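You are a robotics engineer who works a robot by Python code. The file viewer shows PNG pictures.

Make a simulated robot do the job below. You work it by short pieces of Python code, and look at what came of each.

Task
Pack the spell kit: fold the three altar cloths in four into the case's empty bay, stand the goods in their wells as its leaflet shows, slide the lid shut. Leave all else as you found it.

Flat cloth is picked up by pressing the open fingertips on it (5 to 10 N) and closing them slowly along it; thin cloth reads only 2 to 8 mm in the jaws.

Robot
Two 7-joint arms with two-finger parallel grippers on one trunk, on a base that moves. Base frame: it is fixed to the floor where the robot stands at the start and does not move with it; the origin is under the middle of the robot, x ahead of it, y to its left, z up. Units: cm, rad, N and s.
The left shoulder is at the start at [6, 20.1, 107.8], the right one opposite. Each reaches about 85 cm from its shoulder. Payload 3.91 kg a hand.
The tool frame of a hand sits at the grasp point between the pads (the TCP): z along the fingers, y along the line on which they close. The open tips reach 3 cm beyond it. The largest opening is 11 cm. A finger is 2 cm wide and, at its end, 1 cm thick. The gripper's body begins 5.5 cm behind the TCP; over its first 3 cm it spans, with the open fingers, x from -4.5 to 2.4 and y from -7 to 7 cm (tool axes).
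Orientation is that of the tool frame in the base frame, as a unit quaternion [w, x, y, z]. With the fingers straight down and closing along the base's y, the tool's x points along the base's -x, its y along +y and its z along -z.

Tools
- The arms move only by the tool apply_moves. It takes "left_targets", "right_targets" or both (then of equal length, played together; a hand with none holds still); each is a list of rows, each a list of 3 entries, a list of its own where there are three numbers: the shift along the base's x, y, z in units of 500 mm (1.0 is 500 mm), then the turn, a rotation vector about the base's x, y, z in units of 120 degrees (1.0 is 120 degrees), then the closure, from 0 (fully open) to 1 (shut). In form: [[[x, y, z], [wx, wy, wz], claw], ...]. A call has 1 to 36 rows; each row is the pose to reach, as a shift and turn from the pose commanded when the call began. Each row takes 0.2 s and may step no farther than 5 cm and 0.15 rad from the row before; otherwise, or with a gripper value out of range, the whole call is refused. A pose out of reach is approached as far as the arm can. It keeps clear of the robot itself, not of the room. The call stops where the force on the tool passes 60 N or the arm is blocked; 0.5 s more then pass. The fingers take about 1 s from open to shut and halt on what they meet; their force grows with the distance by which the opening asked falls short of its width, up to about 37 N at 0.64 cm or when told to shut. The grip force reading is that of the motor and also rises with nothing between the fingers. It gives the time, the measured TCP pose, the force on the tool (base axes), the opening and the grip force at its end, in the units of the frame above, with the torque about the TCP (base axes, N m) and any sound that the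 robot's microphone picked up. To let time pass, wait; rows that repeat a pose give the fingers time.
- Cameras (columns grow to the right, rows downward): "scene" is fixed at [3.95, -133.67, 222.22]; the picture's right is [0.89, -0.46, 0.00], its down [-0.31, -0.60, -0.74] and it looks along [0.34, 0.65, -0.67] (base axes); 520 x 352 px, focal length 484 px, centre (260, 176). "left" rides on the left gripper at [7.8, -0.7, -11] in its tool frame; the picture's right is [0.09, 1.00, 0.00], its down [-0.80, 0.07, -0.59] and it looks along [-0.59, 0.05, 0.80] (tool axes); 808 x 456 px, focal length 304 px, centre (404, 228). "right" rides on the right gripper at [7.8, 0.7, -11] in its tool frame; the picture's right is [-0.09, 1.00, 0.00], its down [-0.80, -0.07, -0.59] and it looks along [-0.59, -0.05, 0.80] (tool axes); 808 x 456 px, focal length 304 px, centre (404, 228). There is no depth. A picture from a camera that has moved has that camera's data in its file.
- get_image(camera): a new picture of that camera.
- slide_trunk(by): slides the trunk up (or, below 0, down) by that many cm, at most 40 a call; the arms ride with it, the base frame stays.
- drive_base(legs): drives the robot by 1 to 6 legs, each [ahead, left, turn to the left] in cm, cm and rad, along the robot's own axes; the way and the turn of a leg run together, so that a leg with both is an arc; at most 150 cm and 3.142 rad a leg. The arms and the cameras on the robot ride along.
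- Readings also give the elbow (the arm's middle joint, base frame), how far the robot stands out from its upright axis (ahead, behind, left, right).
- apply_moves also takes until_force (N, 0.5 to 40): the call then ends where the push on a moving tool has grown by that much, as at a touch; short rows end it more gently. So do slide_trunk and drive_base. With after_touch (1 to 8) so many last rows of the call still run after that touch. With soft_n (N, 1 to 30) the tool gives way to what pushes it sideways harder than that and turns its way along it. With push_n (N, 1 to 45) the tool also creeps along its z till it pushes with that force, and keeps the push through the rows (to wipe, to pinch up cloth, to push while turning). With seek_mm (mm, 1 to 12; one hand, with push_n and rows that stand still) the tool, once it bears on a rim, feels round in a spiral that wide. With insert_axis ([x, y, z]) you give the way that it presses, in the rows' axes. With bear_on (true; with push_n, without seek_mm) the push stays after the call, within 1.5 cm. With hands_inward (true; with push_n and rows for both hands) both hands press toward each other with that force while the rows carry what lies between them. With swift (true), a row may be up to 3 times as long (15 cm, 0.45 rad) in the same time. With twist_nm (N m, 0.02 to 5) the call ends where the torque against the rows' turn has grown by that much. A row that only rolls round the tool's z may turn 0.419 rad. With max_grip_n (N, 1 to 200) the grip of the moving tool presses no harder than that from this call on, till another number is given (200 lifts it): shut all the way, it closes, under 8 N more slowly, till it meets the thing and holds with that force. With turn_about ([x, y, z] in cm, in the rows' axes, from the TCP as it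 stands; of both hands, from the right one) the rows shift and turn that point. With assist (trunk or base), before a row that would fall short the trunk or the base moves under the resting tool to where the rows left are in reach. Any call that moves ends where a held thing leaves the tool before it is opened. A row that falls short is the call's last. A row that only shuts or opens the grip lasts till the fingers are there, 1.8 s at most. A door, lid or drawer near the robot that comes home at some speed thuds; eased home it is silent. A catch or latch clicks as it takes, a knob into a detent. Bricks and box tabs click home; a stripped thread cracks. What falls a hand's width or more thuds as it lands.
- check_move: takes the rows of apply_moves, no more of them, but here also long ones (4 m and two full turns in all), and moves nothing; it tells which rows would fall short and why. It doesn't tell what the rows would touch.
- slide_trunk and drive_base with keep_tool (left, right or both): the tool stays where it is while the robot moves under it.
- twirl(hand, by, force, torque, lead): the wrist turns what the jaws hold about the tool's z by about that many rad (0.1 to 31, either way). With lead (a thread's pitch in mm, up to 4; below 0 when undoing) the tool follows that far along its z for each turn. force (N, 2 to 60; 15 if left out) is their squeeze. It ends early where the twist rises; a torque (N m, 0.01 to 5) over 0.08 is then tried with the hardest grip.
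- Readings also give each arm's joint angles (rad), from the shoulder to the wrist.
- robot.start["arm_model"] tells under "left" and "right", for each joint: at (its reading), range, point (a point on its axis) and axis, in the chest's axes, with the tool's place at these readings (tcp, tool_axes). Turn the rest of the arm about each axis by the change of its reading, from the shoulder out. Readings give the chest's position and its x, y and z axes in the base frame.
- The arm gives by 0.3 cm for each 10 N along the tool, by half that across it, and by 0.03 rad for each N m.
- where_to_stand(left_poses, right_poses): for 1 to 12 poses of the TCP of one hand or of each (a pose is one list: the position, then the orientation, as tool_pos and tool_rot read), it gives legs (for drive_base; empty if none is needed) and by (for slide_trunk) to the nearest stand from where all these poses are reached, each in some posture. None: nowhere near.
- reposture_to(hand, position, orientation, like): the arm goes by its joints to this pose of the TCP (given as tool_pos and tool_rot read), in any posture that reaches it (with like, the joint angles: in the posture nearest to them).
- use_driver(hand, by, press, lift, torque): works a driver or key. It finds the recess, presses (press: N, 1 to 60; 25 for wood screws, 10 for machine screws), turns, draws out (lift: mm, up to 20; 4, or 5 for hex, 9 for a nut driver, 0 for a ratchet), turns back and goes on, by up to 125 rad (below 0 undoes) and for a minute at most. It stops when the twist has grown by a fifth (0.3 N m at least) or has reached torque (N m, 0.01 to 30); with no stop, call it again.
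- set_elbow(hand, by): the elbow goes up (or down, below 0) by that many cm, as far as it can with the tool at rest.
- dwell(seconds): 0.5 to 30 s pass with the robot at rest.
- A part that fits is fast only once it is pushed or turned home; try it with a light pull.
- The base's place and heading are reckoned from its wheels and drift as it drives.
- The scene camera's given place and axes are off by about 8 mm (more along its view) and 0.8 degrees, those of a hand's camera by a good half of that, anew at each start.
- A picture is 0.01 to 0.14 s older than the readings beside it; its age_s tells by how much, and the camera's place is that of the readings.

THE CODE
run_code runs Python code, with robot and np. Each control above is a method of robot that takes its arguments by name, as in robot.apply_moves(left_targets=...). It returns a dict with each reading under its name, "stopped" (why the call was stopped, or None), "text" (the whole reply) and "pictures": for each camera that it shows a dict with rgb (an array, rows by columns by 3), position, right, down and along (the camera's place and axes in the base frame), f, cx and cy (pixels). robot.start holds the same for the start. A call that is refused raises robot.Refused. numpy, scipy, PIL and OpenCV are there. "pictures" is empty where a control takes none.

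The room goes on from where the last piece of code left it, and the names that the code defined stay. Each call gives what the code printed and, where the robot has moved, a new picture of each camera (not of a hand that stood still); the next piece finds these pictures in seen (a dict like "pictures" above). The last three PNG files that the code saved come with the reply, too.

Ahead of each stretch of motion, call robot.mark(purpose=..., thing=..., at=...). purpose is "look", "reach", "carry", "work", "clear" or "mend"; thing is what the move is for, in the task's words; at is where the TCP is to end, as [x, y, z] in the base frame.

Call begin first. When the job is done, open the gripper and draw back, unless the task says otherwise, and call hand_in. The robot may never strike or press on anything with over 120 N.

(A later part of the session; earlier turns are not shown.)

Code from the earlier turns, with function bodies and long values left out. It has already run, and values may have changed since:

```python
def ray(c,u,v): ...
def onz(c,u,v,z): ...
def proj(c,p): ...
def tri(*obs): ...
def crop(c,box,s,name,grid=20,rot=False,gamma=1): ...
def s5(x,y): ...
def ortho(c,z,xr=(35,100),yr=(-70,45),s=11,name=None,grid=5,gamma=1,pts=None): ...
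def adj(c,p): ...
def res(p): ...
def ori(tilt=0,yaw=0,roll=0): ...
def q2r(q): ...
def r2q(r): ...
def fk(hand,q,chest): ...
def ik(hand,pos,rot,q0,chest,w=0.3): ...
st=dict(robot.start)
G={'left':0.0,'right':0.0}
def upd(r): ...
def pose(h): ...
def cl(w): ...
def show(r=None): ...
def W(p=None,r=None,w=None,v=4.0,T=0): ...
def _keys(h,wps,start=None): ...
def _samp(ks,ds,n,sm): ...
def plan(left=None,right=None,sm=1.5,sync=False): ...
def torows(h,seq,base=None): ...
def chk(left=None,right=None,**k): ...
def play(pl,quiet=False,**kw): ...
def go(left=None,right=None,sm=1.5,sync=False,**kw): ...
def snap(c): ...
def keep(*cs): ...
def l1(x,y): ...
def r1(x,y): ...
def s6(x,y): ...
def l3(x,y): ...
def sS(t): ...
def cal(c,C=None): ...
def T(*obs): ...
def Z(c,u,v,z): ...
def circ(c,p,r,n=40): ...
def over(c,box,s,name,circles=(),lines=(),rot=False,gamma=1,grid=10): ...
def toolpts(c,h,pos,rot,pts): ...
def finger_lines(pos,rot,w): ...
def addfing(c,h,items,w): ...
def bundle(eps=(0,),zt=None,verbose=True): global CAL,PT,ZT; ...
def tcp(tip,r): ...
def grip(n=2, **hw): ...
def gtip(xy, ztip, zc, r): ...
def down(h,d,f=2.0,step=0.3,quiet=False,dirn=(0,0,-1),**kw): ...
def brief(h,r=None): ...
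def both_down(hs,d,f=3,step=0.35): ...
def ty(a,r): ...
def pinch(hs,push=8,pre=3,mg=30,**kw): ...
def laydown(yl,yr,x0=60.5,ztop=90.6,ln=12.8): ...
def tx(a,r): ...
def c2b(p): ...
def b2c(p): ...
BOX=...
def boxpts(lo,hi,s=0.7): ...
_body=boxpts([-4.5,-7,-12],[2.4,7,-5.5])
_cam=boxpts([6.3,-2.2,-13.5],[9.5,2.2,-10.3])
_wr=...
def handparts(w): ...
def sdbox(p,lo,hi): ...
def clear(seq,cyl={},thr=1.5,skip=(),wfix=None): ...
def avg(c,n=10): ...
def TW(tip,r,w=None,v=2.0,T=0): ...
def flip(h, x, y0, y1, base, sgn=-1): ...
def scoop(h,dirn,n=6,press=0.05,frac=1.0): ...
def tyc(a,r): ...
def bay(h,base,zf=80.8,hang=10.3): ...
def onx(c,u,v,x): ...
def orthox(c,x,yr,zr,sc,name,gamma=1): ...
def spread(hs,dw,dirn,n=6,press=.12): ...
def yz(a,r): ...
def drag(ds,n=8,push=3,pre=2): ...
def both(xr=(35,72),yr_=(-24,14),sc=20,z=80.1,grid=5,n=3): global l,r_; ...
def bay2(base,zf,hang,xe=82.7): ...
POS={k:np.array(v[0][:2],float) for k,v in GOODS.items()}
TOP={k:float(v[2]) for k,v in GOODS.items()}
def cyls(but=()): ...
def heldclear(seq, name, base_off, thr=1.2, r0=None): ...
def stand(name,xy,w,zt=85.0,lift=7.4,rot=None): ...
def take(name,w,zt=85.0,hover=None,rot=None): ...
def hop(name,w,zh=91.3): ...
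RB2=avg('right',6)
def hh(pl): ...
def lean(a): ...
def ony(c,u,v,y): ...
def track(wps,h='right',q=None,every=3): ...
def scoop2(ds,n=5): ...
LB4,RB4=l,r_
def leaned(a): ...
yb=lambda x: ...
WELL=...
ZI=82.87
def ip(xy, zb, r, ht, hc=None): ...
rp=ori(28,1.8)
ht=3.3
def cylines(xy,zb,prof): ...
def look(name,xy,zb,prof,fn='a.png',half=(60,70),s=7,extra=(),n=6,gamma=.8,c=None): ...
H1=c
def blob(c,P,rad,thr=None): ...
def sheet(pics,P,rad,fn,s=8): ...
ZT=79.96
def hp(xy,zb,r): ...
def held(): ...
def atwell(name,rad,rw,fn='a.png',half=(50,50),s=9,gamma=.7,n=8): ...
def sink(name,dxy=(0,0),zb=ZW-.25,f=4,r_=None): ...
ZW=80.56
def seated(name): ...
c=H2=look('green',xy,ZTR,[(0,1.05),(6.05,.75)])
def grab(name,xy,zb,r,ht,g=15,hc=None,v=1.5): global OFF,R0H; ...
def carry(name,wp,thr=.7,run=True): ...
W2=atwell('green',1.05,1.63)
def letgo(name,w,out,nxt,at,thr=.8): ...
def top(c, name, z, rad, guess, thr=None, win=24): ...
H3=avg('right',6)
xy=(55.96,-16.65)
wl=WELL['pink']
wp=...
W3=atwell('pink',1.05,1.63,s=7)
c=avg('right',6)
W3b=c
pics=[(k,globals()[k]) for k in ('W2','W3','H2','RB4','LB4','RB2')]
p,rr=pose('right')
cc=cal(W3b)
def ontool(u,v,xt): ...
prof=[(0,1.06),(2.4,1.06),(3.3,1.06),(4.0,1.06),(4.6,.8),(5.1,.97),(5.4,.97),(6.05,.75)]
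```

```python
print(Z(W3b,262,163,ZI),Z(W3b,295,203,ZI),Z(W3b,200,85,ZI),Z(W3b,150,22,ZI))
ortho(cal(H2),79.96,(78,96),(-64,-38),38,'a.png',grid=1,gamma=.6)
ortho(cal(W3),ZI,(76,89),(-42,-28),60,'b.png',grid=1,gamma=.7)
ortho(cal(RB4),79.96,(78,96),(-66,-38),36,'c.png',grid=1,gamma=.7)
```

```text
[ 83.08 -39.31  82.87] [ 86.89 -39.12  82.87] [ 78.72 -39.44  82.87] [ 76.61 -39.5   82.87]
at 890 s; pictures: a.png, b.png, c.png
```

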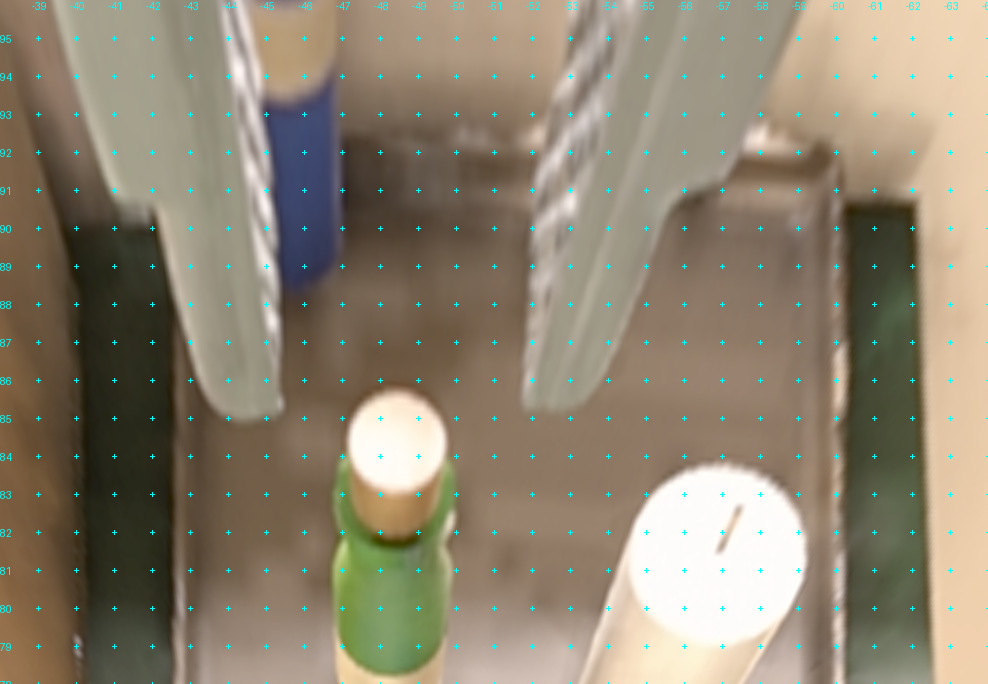

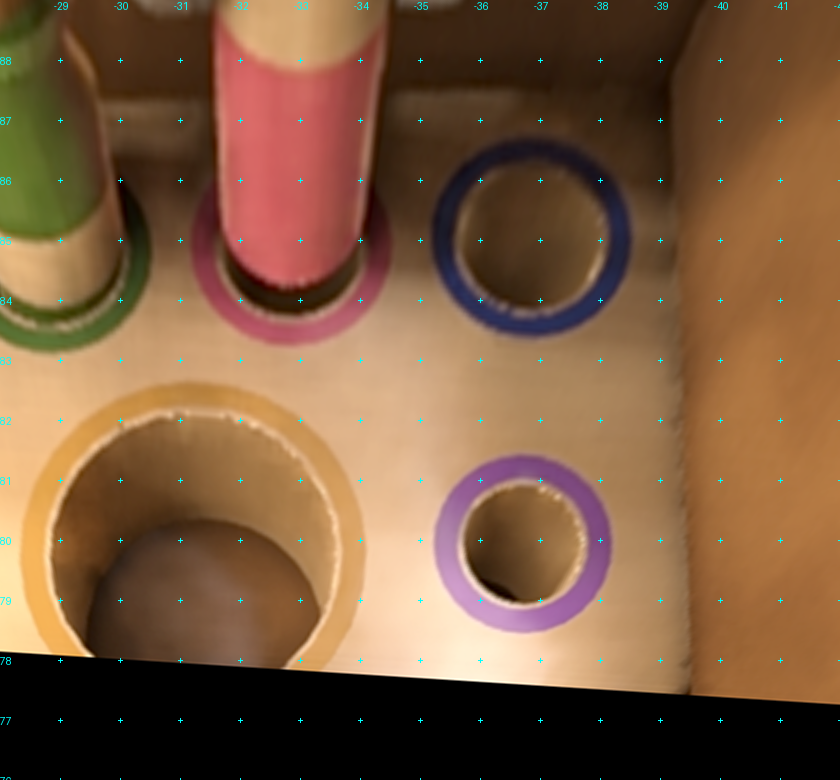

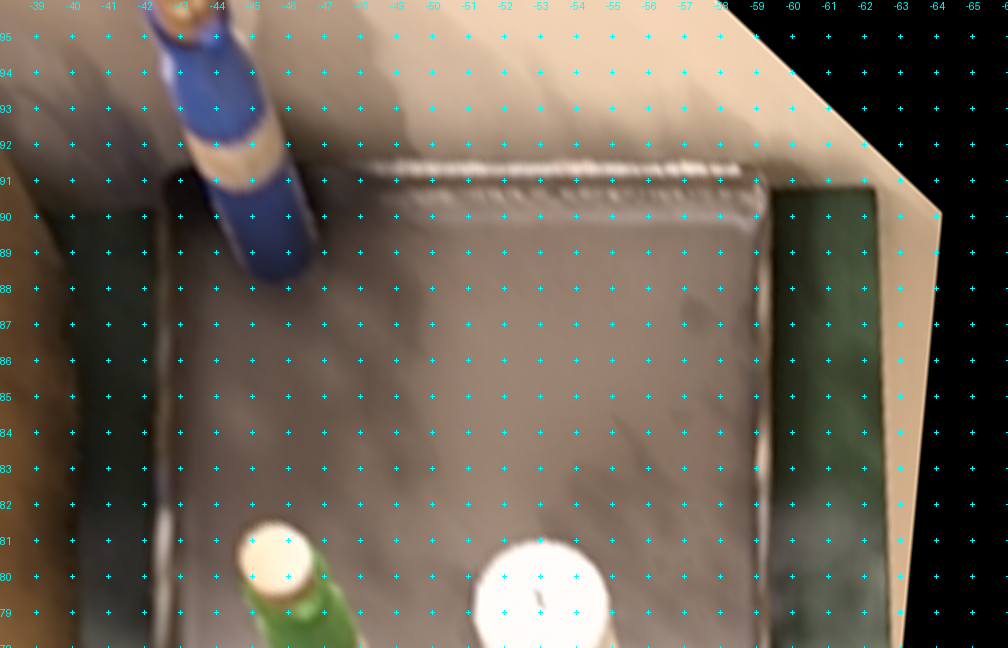

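```python
print(b2c(np.array([[85,-39.22,83],[78.72,-39.44,83],[90.3,-45.85,83],[84.4,-22.25,83],[85,-36.83,83]])).round(2))
def handparts(w):
    f=np.vstack([boxpts([-1,w/2,.2],[1,w/2+1,3],.2),boxpts([-1.0,w/2,-2],[1.0,w/2+1.45,.2],.2),boxpts([-1.1,w/2,-5.5],[1.1,w/2+1.6,-2],.5),boxpts([-1.2,w/2,-5.6],[1.2,w/2+2.1,-4.5],.5)])
    return {'fing':np.vstack([f,f*[1,-1,1]]),'body':_body,'cam':_cam,'wrist':_wr}
BOX['rightw']=([0,-17.25,80],[17.4,b2c(np.array([[85,-39.22,83]]))[0,1],88.3]); BOX['wall']=([19.35,-80,70],[25,90,200])
WELL['blue']=(85.0,-36.83); POS['blue']=np.array([88.79,-45.85]); TOP['blue']=86.35; ZTR=80.3
seated('pink')
for t in (32,35,38):
    rb=ori(t,1.8); P=ip(POS['blue']+[-.3,0],ZTR,rb,3.3); off=rb.inv().apply(np.r_[POS['blue'],ZTR]-P)
    print(t,'pick',clear([(P+[0,0,dz],rb,cl(3.2)) for dz in (0,1.2)],cyls(('blue',)),thr=2,skip=('table',)))
    for yaw in (1.8,-4,-8,-12):
        r2=ori(t,yaw); Q=np.r_[WELL['blue'],ZW]-r2.apply(off)
        print('   ',yaw,clear([(Q+[0,0,dz],r2,cl(2.1)) for dz in (0,1,2,2.8)],cyls(('blue',)),thr=1.5,skip=('table',)))
```

```text
[[ 14.27 -16.43  83.  ]
 [  7.99 -16.45  83.  ]
 [ 19.36 -23.22  83.  ]
 [ 14.2    0.55  83.  ]
 [ 14.35 -14.04  83.  ]]
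32 pick {('fing', 'wall'): (0.51, 1), ('body', 'rightw'): (1.24, 0), ('body', 'sill'): (0.17, 1), ('wrist', 'sill'): (0.87, 1)}
    1.8 {('fing', 'back'): (1.27, 3), ('fing', 'rightw'): (-0.25, 0), ('fing', 'insert'): (0.43, 0), ('fing', 'pink'): (0.38, 0), ('body', 'rightw'): (1.5, 0)}
    -4 {('fing', 'back'): (1.06, 0), ('fing', 'rightw'): (-0.04, 0), ('fing', 'insert'): (0.43, 0), ('fing', 'pink'): (0.27, 0), ('body', 'rightw'): (1.5, 0)}
    -8 {('fing', 'back'): (0.93, 0), ('fing', 'rightw'): (0.02, 1), ('fing', 'insert'): (0.43, 0), ('fing', 'pink'): (0.22, 0), ('body', 'rightw'): (1.5, 0), ('body', 'sill'): (1.46, 3)}
    -12 {('fing', 'back'): (0.8, 0), ('fing', 'rightw'): (0.09, 1), ('fing', 'insert'): (0.43, 0), ('fing', 'pink'): (0.15, 0), ('body', 'rightw'): (1.5, 0), ('body', 'sill'): (1.17, 3)}
35 pick {('fing', 'wall'): (0.49, 1), ('body', 'rightw'): (0.89, 0), ('body', 'sill'): (0.93, 1), ('wrist', 'sill'): (1.63, 1)}
    1.8 {('fing', 'back'): (1.24, 0), ('fing', 'rightw'): (-0.25, 0), ('fing', 'insert'): (0.39, 0), ('fing', 'pink'): (0.39, 0), ('body', 'rightw'): (1.15, 0), ('cam', 'rightw'): (1.35, 0)}
    -4 {('fing', 'back'): (1.04, 3), ('fing', 'rightw'): (-0.03, 0), ('fing', 'insert'): (0.39, 0), ('fing', 'pink'): (0.28, 0), ('body', 'rightw'): (1.15, 0)}
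    -8 {('fing', 'back'): (0.91, 3), ('fing', 'rightw'): (0.04, 1), ('fing', 'insert'): (0.39, 0), ('fing', 'pink'): (0.21, 0), ('body', 'rightw'): (1.15, 0)}
    -12 {('fing', 'back'): (0.78, 0), ('fing', 'rightw'): (0.11, 0), ('fing', 'insert'): (0.39, 0), ('fing', 'pink'): (0.15, 0), ('body', 'rightw'): (1.15, 0)}
38 pick {('fing', 'wall'): (0.46, 1), ('body', 'rightw'): (0.52, 0), ('body', 'sill'): (1.63, 1)}
    1.8 {('fing', 'back'): (1.22, 3), ('fing', 'rightw'): (-0.25, 0), ('fing', 'insert'): (0.34, 0), ('fing', 'pink'): (0.42, 0), ('body', 'rightw'): (0.78, 0), ('cam', 'rightw'): (0.84, 0)}
    -4 {('fing', 'back'): (1.01, 0), ('fing', 'rightw'): (-0.02, 0), ('fing', 'insert'): (0.34, 0), ('fing', 'pink'): (0.28, 0), ('body', 'rightw'): (0.78, 0), ('cam', 'front'): (1.46, 0)}
    -8 {('fing', 'back'): (0.88, 0), ('fing', 'rightw'): (0.05, 0), ('fing', 'insert'): (0.34, 0), ('fing', 'pink'): (0.22, 0), ('body', 'rightw'): (0.78, 0), ('cam', 'front'): (1.33, 0)}
    -12 {('fing', 'back'): (0.76, 3), ('fing', 'rightw'): (0.13, 0), ('fing', 'insert'): (0.34, 0), ('fing', 'pink'): (0.15, 0), ('body', 'rightw'): (0.78, 0), ('cam', 'front'): (1.25, 0)}
at 890 s; pictures: none, as the robot has not moved
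```

```python
rb=ori(36,1.8); PB=ip(POS['blue']+[-.3,0],ZTR,rb,3.3); zb_=rb.apply([0,0,1])
p,rr=pose('right')
out=[W(p+[-.8,0,1.2],rp,v=1.0),W(p+[-3.6,-.1,3.7],ori(30,1.8),v=1.8),TW([80,-37.5,90],ori(33,1.8),3.5,v=2.4),TW([81,-43,90],rb,v=2.4),W(PB-4.0*zb_+[-1,0,0],rb,v=1.8)]
chk(None,out+[W(PB,rb)])
letgo('pink',2.65,out,'blue',PB)
H4=avg('right',8); look('blue',POS['blue'],ZTR,[(0,1.05),(6.05,.75)],c=H4,s=7,gamma=.6);
```

```text
15 rows: every row is in reach
right t 891.2 [ 83.87 -32.9   86.31] F [0.1, 0.0, -0.2] w 2.64 gf 0.2 | None
14 {('fing', 'back'): (1.14, 0), ('fing', 'insert'): (0.56, 0), ('fing', 'pink'): (0.11, 0), ('fing', 'green'): (0.17, 0), ('fing', 'rightw'): (0.8, 9)}
Traceback (most recent call last):
  File "code277", line 5, in <module>
    letgo('pink',2.65,out,'blue',PB)
    ~~~~~^^^^^^^^^^^^^^^^^^^^^^^^^^^
  File "code271", line 5, in letgo
    assert all(v[0]>thr for k,v in a.items() if v[1]>3)
           ~~~^^^^^^^^^^^^^^^^^^^^^^^^^^^^^^^^^^^^^^^^^
AssertionError
at 891 s; pictures: scene, right
```

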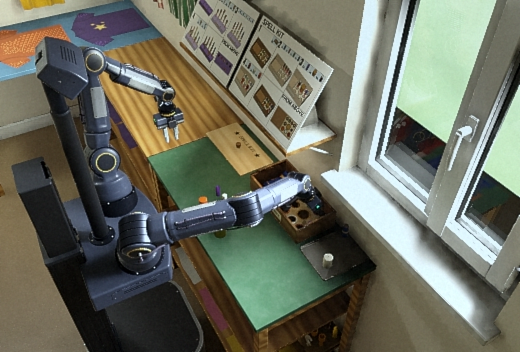

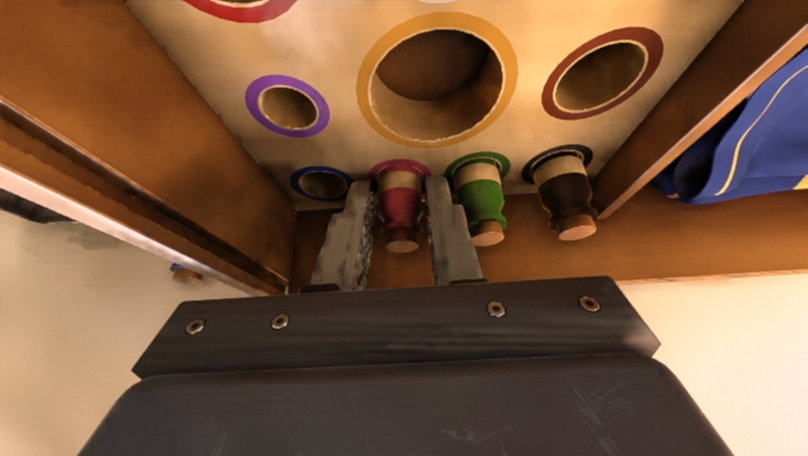

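```python
p,rr=pose('right')
out=[W(p+[-.8,0,1.3],rp,v=1.0),W(p+[-3.8,0,4.2],ori(30,1.8),v=1.8),TW([80,-36.5,90.5],ori(33,1.8),3.5,v=2.4),TW([80.8,-44.3,90.4],rb,v=2.4),W(PB-4.0*zb_+[-1,0,0],rb,v=1.8)]
a=clear(plan(None,out)['right'],cyls(),thr=1.8,skip=('table',)); print(a); assert all(v[0]>1 for v in a.values() if v[1]>3)
robot.mark(purpose='reach',thing='blue bottle',at=list(PB))
r=go(None,out,quiet=True); brief('right')
H4=avg('right',8); look('blue',POS['blue'],ZTR,[(0,1.05),(6.05,.75)],c=H4,s=7,gamma=.6);
```

```text
{('fing', 'back'): (1.14, 0), ('fing', 'insert'): (0.56, 0), ('fing', 'pink'): (0.11, 0), ('fing', 'green'): (0.17, 0), ('fing', 'rightw'): (1.4, 6)}
right t 894.6 [ 83.88 -45.98  89.34] F [0.0, -0.1, 0.0] w 3.44 gf 0.1 | None
at 895 s; pictures: scene, right, a.png, raw_a.png
```

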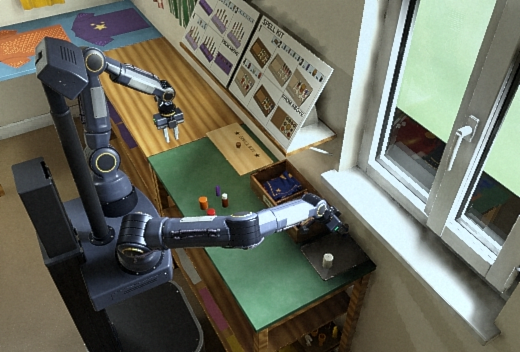

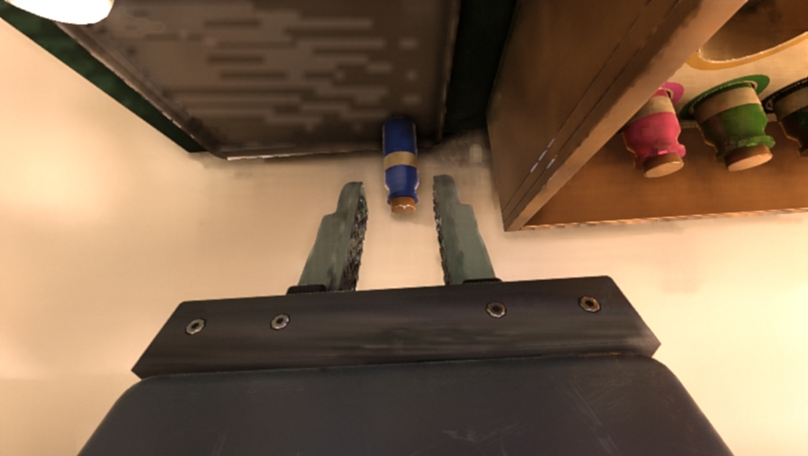

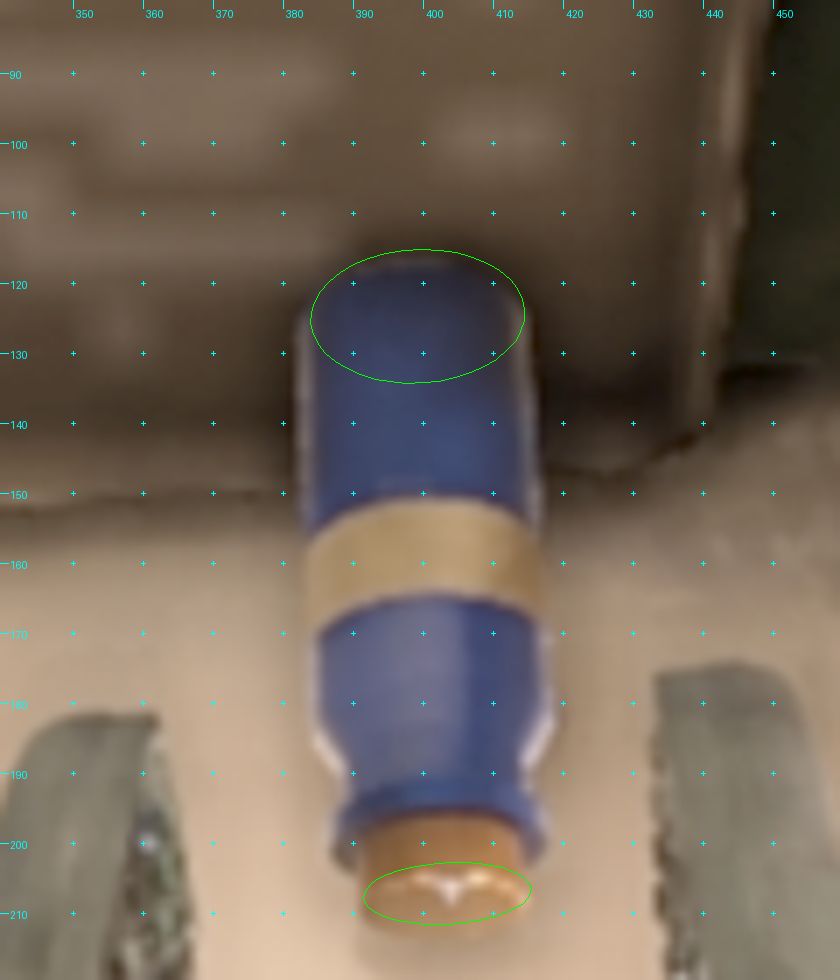

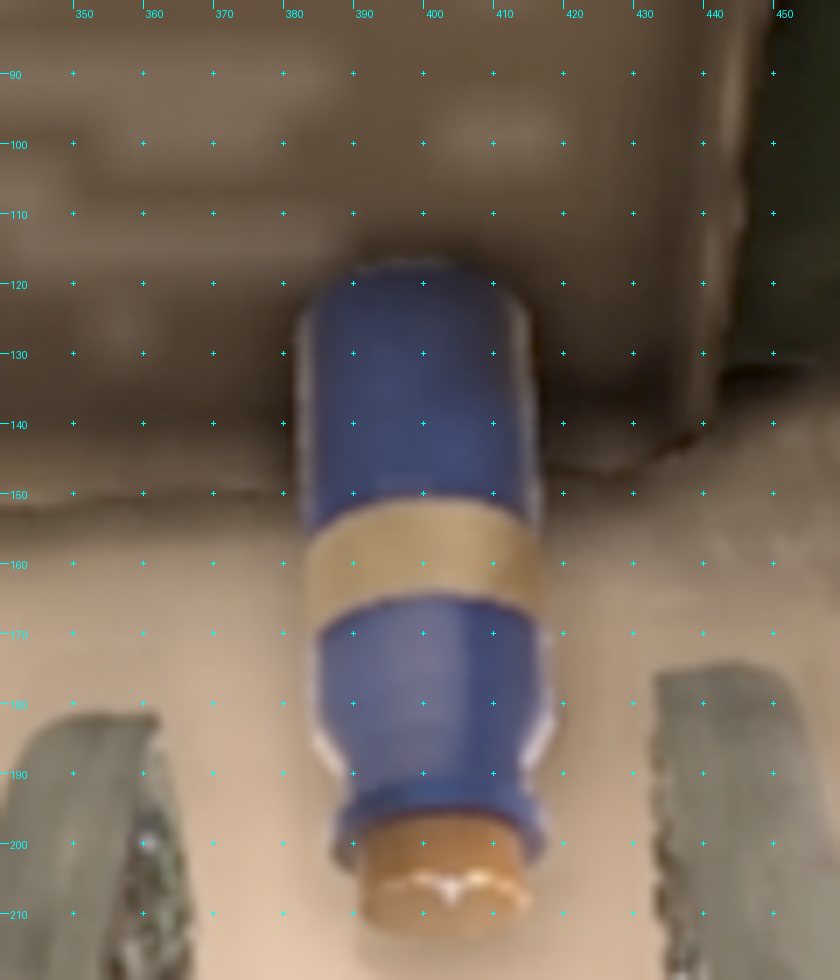

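```python
xy=np.array([88.85,-45.87]); POS['blue']=xy; ZTR=80.35; PB=ip(xy+[-.3,0],ZTR,rb,3.3)
r=go(None,[W(PB-.9*zb_,rb,v=1.4)],quiet=True,sm=1.2); p,_=pose('right')
r=play({'right':[(p+(PB-p)*k/3,rb,G['right']) for k in (1,2,3)]},until_force=3,quiet=True); brief('right')
assert not r['stopped']
grip(n=1,right=0,max_grip_n=16,quiet=True); brief('right')
p,R0H=pose('right'); OFF=R0H.inv().apply(np.r_[xy,ZTR]-p); print('off',OFF.round(2)); OFF[1]=-.02
look('blue',xy,ZTR,[(0,1.05),(6.05,.75)],s=6,gamma=.6)
rq=tx(-1.5,ori(36,-9)); wl=WELL['blue']
wp=[W(hp(xy+[-.8,0],ZTR+1.0,rb),rb,v=.8),W(hp((84,-45.9),83.2,rb),rb,v=1.8),W(hp((79.5,-45.2),89.0,rb),rb,v=2.2),W(hp((79,-40.5),89.7,rb),ori(36,-2),v=2),W(hp((79,-35.7),89.4,rq),ori(36,-6),v=2),W(hp((80.8,-35.6),85,rq),rq,v=2),W(hp((83.8,-36.45),83.7,rq),rq,v=1.5),W(hp((wl[0],wl[1]+.05),83.35,rq),rq,v=.7)]
carry('blue',wp,run=False); chk(None,wp)
```

```text
right t 897.0 [ 87.27 -45.92  86.15] F [0.2, 0.1, -0.2] w 3.44 gf 0.1 | None
right t 898.1 [ 87.28 -45.94  86.15] F [0.3, 0.0, 0.3] w 2.11 gf 10.5 | None
off [2.16 0.02 5.61]
21 {('fing', 'wall'): (0.59, 0), ('body', 'rightw'): (1.08, 0), ('body', 'sill'): (1.81, 0), ('fing', 'rightw'): (0.35, 20), ('fing', 'pink'): (0.42, 18), ('fing', 'back'): (0.85, 20)} {'wall': (0.5, 0), 'rightw': (1.27, 11), 'pink': (1.41, 18), 'back': (1.14, 20)}
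21 rows: every row is in reach
at 898 s; pictures: scene, right, a.png, raw_a.png
```

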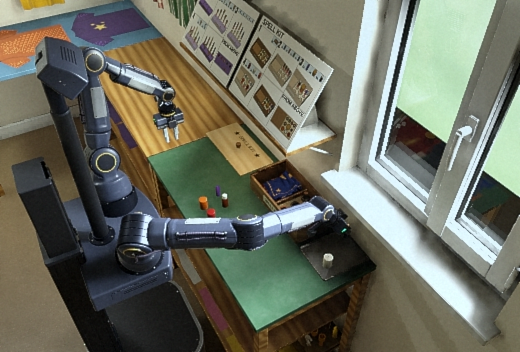

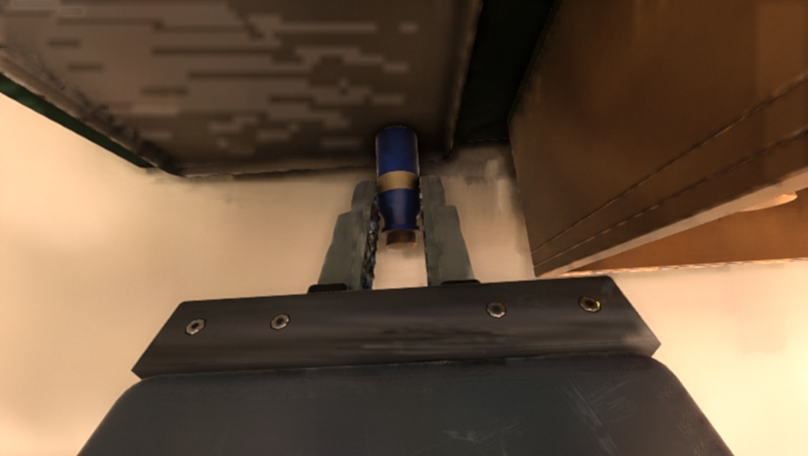

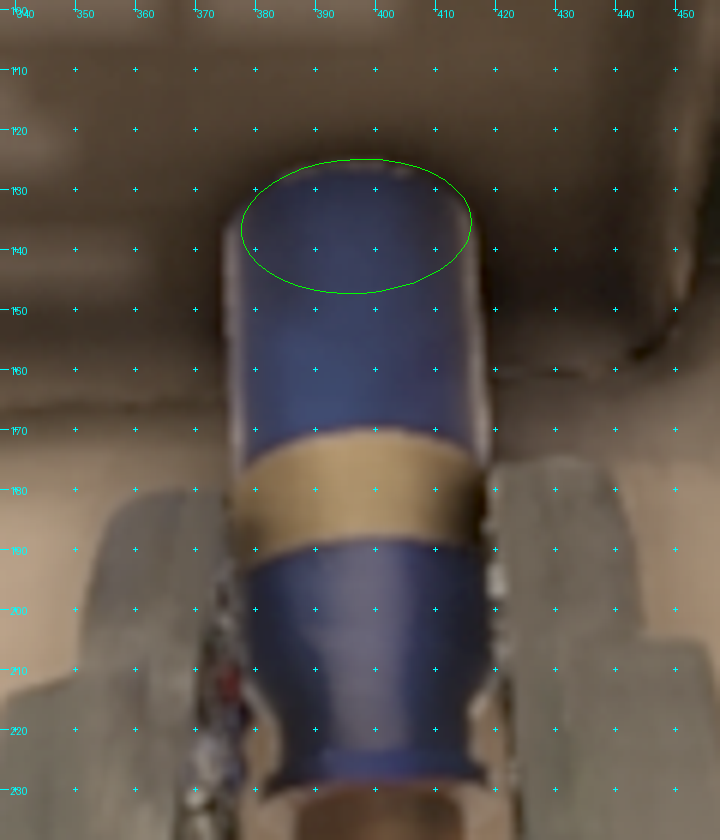

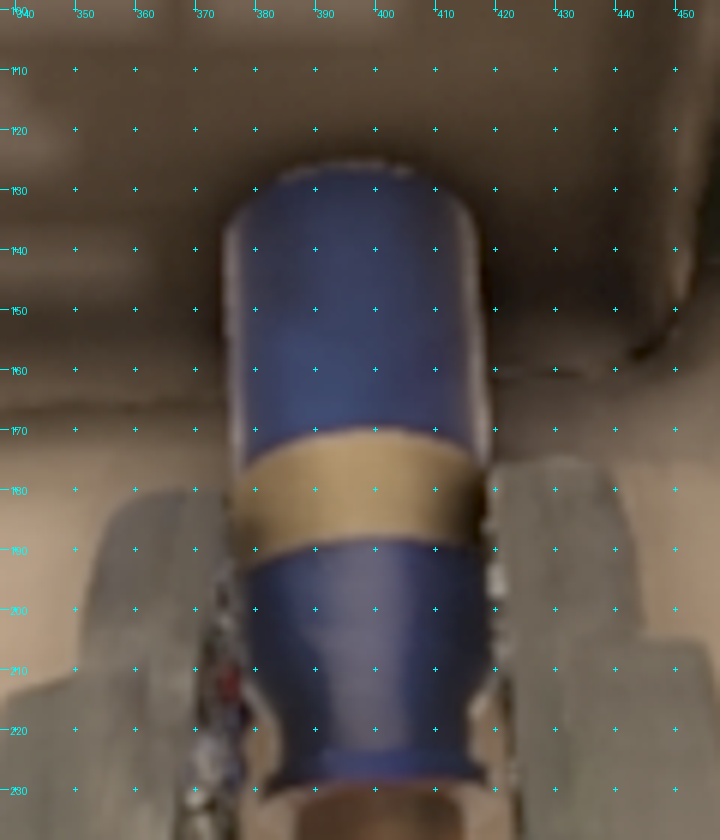

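```python
wp=wp[:5]+[W(hp((80.3,-35.7),85.2,rq),rq,v=2),W(hp((82.0,-36.45),83.8,rq),rq,v=1.1),W(hp((wl[0],wl[1]+.07),83.4,rq),rq,v=.7)]
carry('blue',wp,thr=.3); W4=atwell('blue',1.05,1.63,s=8,gamma=.6)
```

```text
23 {('fing', 'wall'): (0.59, 0), ('body', 'rightw'): (1.08, 0), ('body', 'sill'): (1.81, 0), ('fing', 'rightw'): (0.37, 22), ('fing', 'pink'): (0.48, 22), ('fing', 'back'): (0.85, 22)} {'wall': (0.5, 0), 'rightw': (1.26, 11), 'pink': (1.52, 20), 'back': (1.14, 22)}
right t 903.0 [ 83.5  -36.32  89.13] F [-0.1, -0.1, -0.3] w 2.08 gf 14.5 | None
base [ 85.   -36.74  83.33] well [ 85.   -36.83  82.87]
at 903 s; pictures: scene, right, a.png, raw_a.png
```

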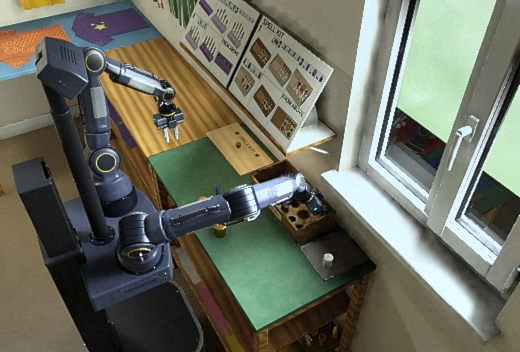

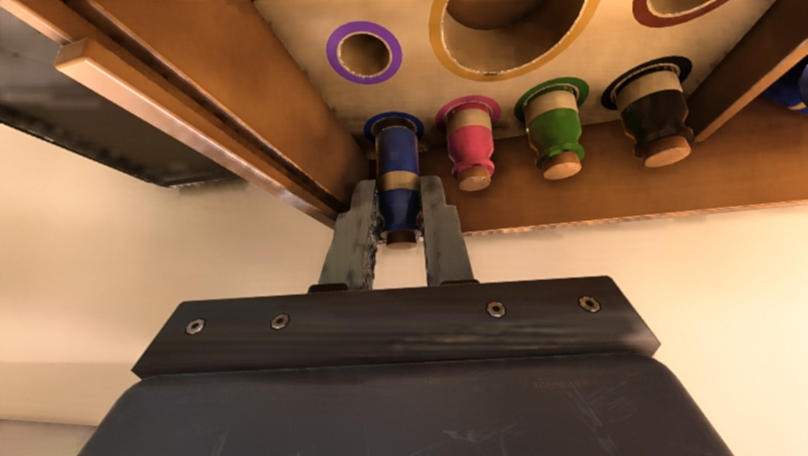

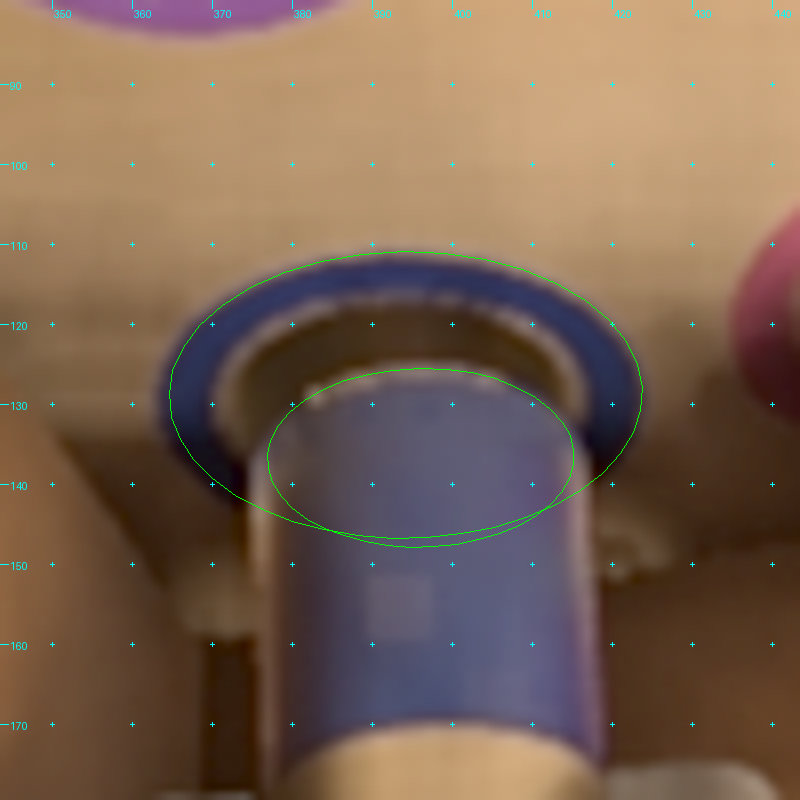

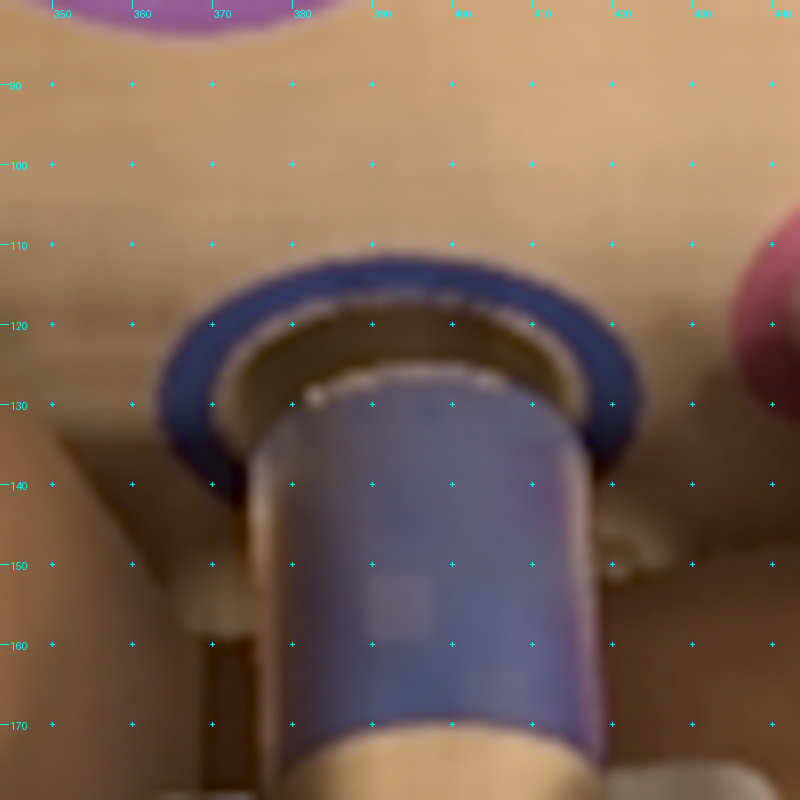

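```python
r=sink('blue',(.03,-.02),r_=rq,f=3.5,zb=ZW-.15); print(st['right_ft_torque'])
c=avg('right',6); crop(c,(290,110,520,290),4.5,'a.png',grid=10,gamma=.6)
```

```text
right t 905.3 [ 83.5  -36.43  86.35] F [0.3, 0.1, 1.3] w 2.08 gf 14.3 | None
base [ 85.05 -36.86  80.56]
[-0.01, -0.04, 0.0]
at 905 s; pictures: scene, right, a.png
```

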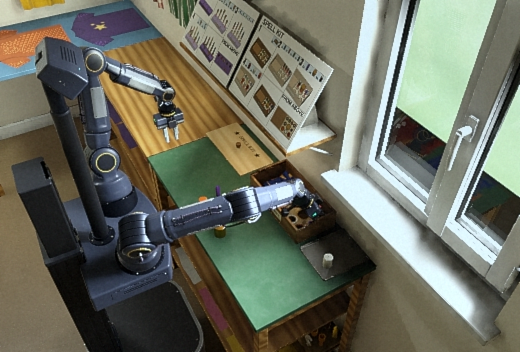

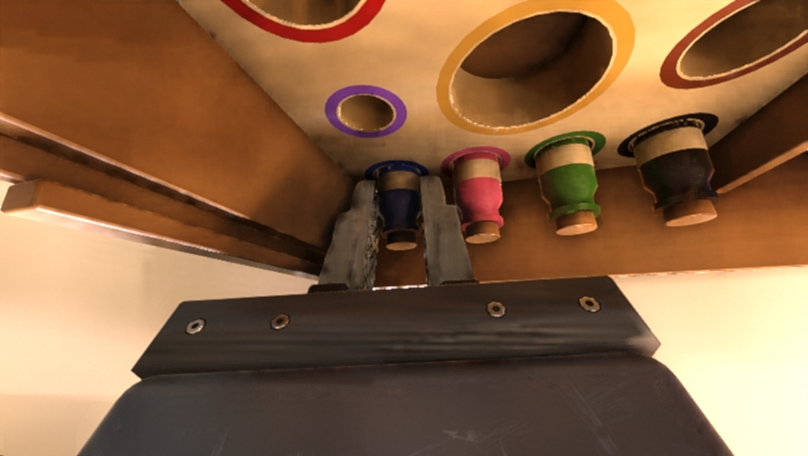

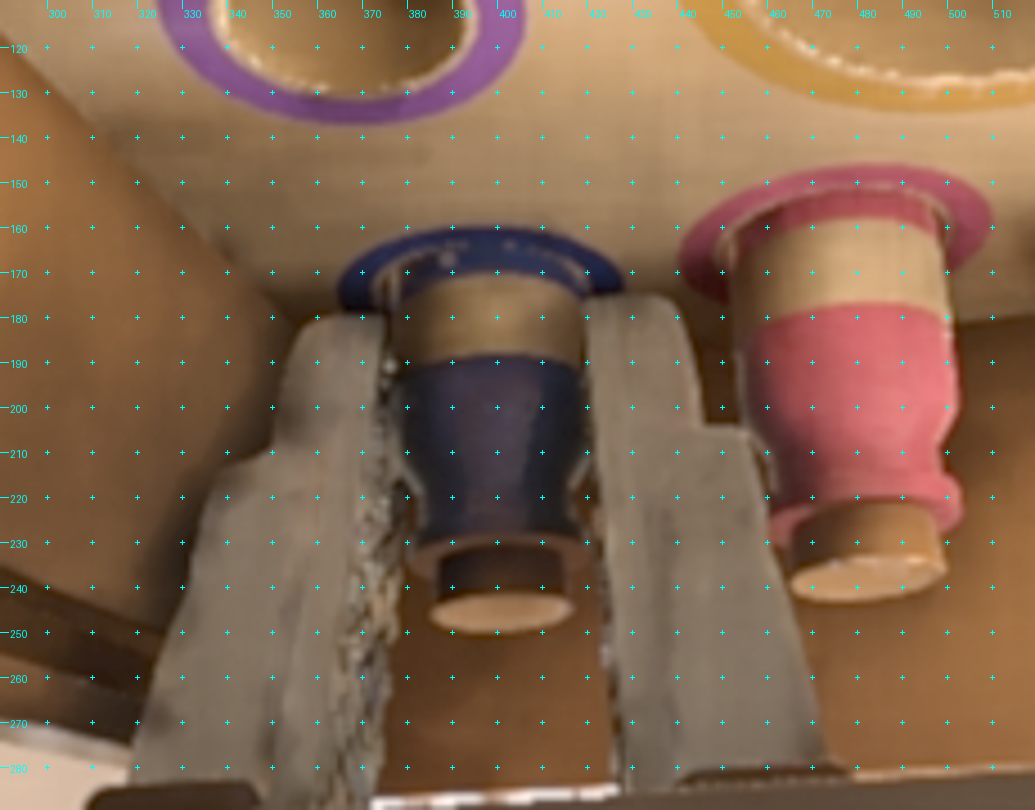

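```python
seated('blue'); p,rr=pose('right'); zq=rq.apply([0,0,1])
robot.mark(purpose='clear',thing='blue bottle',at=list(p-4*zq))
r=play({'right':[(p+[0,.04,.05],rq,cl(2.46)),(p+[0,.08,.08],rq,cl(2.46)),(p+[0,.08,.08],rq,cl(2.46))]},quiet=True); brief('right')
xy=top(H3,'brown',86.06,1.05,POS['brown'],thr=45,win=34); p,rr=pose('right')
out=[W(p-1.5*zq,rq,v=.8),W(p-4.3*zq+[0,.3,0],rq,v=1.5),TW([75,-31.5,89.9],ori(32,-3),4.0,v=2.6),TW([61.5,-14.5,90.2],rp,v=3.8),W(ip(xy,ZT+4.4,rp,3.1),rp,v=2.2)]
a=clear(plan(None,out)['right'],cyls(),thr=1.5,skip=('table',)); print(a); assert all(v[0]>.9 for v in a.values() if v[1]>4) and st['right_width']>2.25
robot.mark(purpose='reach',thing='brown bottle',at=list(ip(xy,ZT,rp,3.1)))
r=go(None,out,quiet=True); brief('right')
H5=avg('right',8); xy=top(H5,'brown',86.06,1.05,xy,thr=45,win=34); look('brown',xy,ZT,[(0,1.24),(3.8,1.24),(6.1,1.05)],c=H5,s=6);
```

```text
right t 906.5 [ 83.46 -36.35  86.32] F [0.0, -0.1, -0.4] w 2.7 gf 0.2 | None
brown [ 55.94 -10.31   0.87] res 0.068
{('fing', 'back'): (1.0, 0), ('fing', 'rightw'): (0.16, 0), ('fing', 'insert'): (0.57, 0), ('fing', 'pink'): (-0.07, 0), ('fing', 'blue'): (-0.23, 2), ('body', 'rightw'): (1.38, 0), ('fing', 'brown'): (1.16, 17)}
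right t 910.5 [ 54.91 -10.28  90.14] F [0.3, 0.0, 0.1] w 3.88 gf 0.0 | None
brown [ 56.02 -10.15   0.86] res 0.011
at 911 s; pictures: scene, right, a.png, raw_a.png
```

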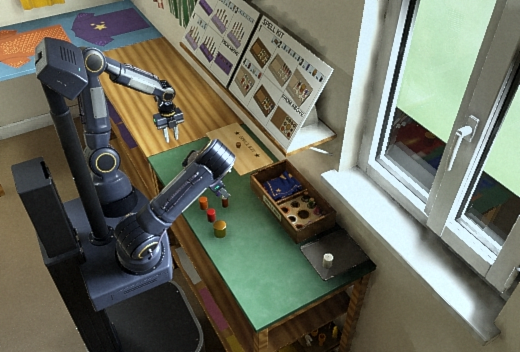

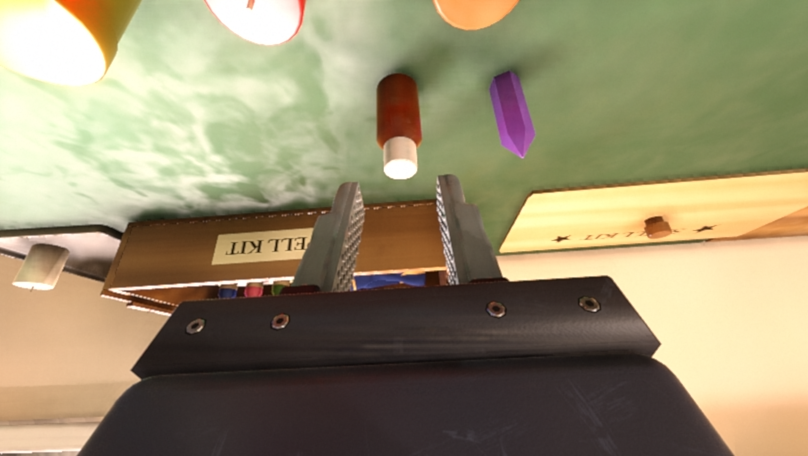

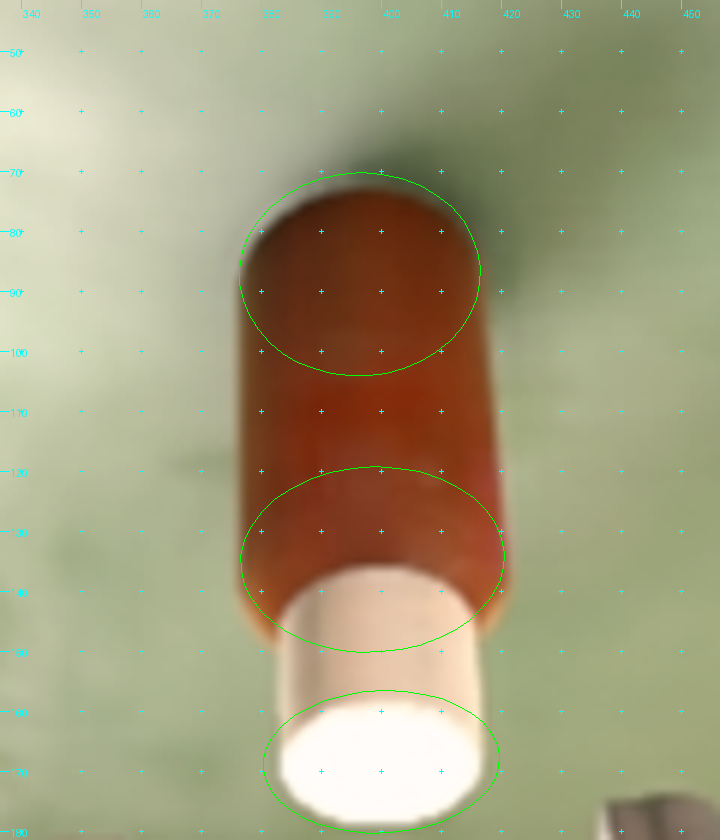

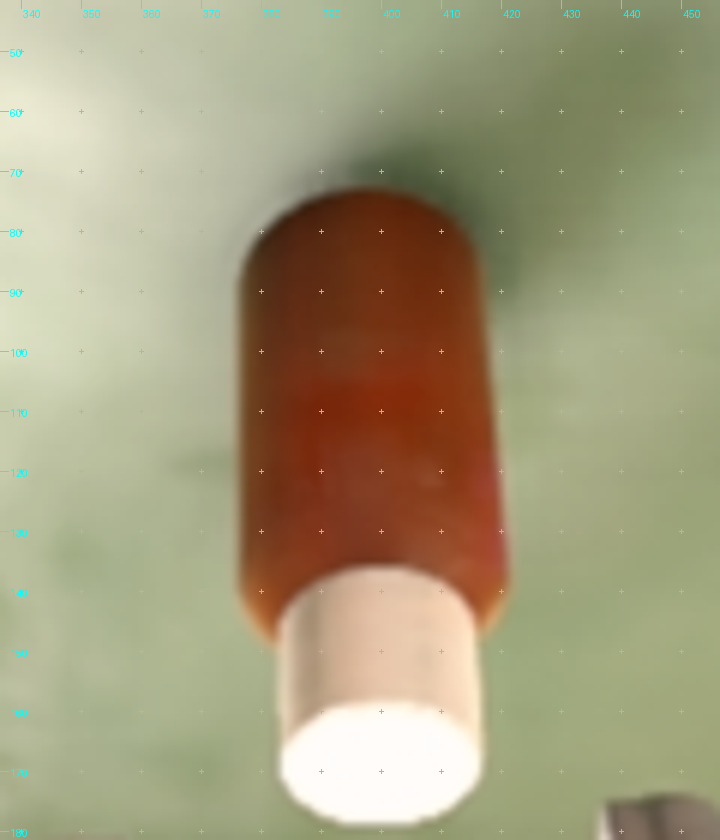

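```python
xy=(56.11,-10.15); grab('brown',xy,ZT,rp,3.15,hc=3.75); wl=WELL['brown']
wp=[W(hp(xy,ZT+3.5,rp),rp,v=1.6),W(hp((60.5,-14),88.0,rp),rp,v=2.4),W(hp((67,-20.5),88.7,rp),rp,v=2.8),W(hp((74,-24.8),88.6,rp),rp,v=2.8),W(hp((77.8,-25.5),85.5,rp),rp,v=2),W(hp(wl,83.9,rp),rp,v=1.3),W(hp(wl,83.3,rp),rp,v=.6)]
carry('brown',wp,thr=.6); W5=atwell('brown',1.22,1.85,s=7,half=(55,55))
```

```text
right t 912.1 [ 55.05 -10.22  85.79] F [0.2, 0.1, -0.1] w 3.88 gf 0.0 | None
right t 913.4 [ 54.99 -10.2   85.78] F [0.2, -0.2, 0.0] w 2.51 gf 9.2 | None
off [ 1.77 -0.01  5.66]
19 {('fing', 'div'): (1.4, 18)} {'front': (1.38, 11), 'div': (1.66, 17)}
right t 917.5 [ 78.54 -25.4   89.06] F [0.4, -0.2, -0.5] w 2.48 gf 13.9 | None
base [ 79.61 -25.42  83.23] well [ 79.54 -25.42  82.87]
at 918 s; pictures: scene, right, a.png, raw_a.png
```

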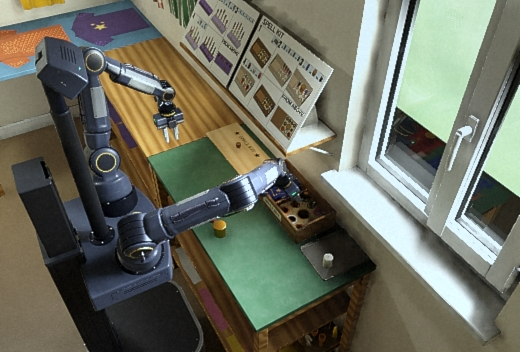

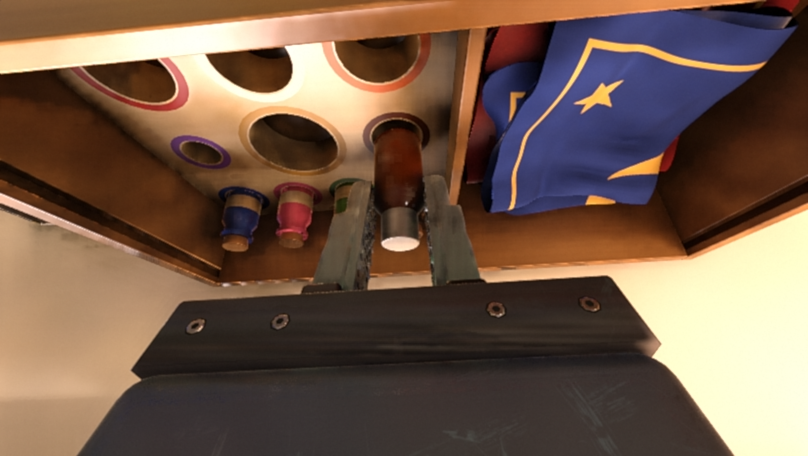

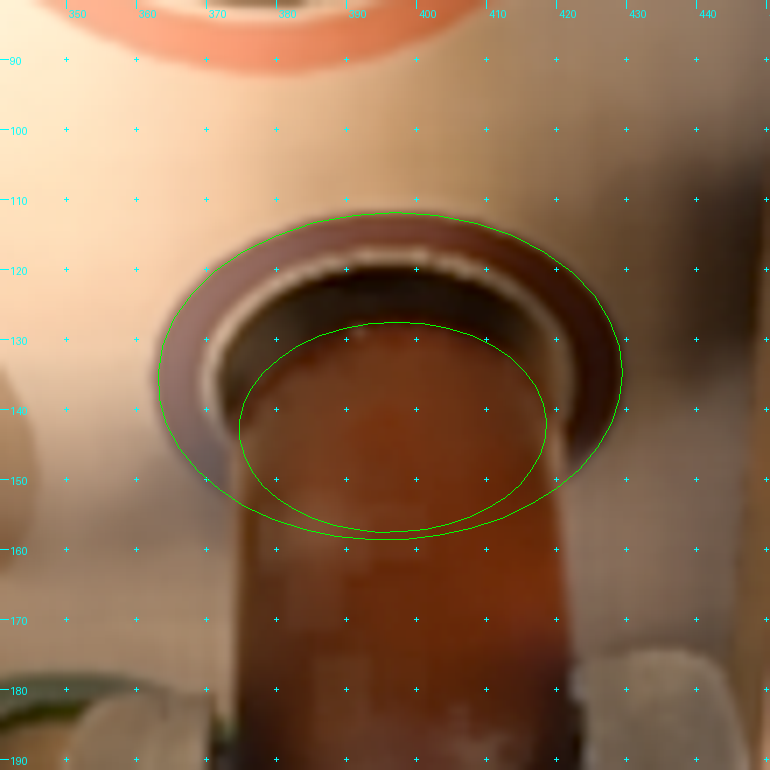

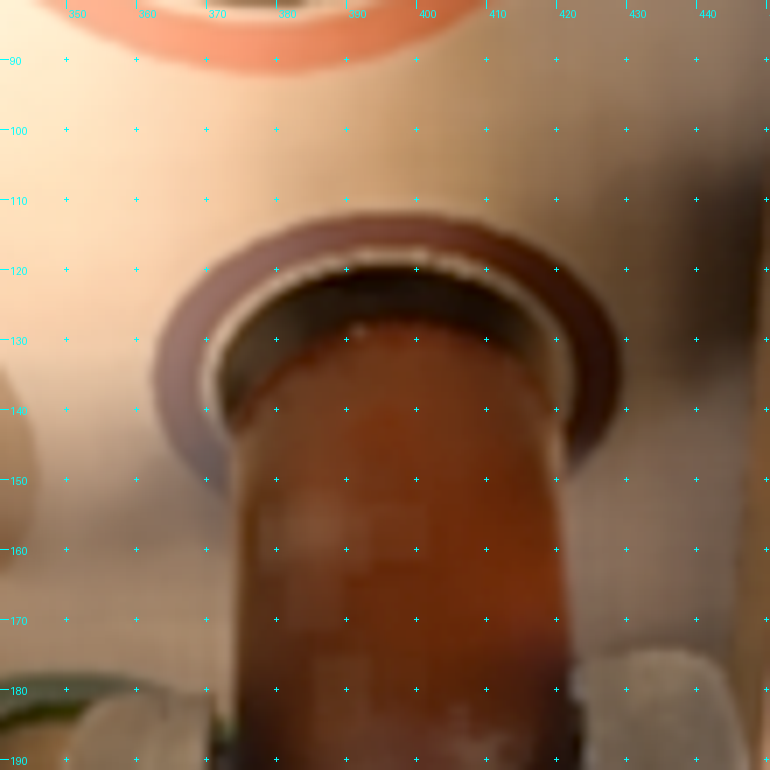

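```python
r=sink('brown',(0,-.04),r_=rp,zb=ZW-.15)
assert held()[2]<80.8
p,rr=pose('right'); xy=POS['tin']; htt=3.2
out=[W(p+[-.8,0,1.3],rp,v=1.0),W(p+[-3.4,0,4.2],rp,v=1.8),TW([71,-25,89.8],rp,5,v=2.6),TW([54,-22.7,89.8],rp,6.4,v=4),W(ip(xy,ZT+3.8,rp,htt),rp,v=2.2)]
chk(None,out+[W(ip(xy,ZT,rp,htt),rp)])
letgo('brown',3.0,out,'tin',ip(xy,ZT,rp,htt))
H6=avg('right',8); look('tin',xy,ZT,[(0,2.25),(4.0,2.35),(5.0,2.35)],c=H6,s=5,half=(80,95));
```

```text
right t 920.1 [ 78.37 -25.5   86.37] F [0.6, 0.1, 1.2] w 2.48 gf 14.1 | stopped in row 9 (right hand): the force on the tool changed by as much as was asked; the commanded pose now lies on the row's line, as far along as the tool got
base [ 79.47 -25.51  80.55]
16 rows: every row is in reach
right t 921.2 [ 78.43 -25.5   86.39] F [-0.1, 0.2, -0.1] w 3.22 gf 0.0 | None
15 {('fing', 'div'): (0.44, 1), ('fing', 'insert'): (0.64, 0), ('fing', 'brown'): (0.11, 0)}
right t 924.6 [ 46.9  -22.45  89.64] F [0.0, 0.2, 0.2] w 6.42 gf 0.0 | None
at 925 s; pictures: scene, right, a.png, raw_a.png
```

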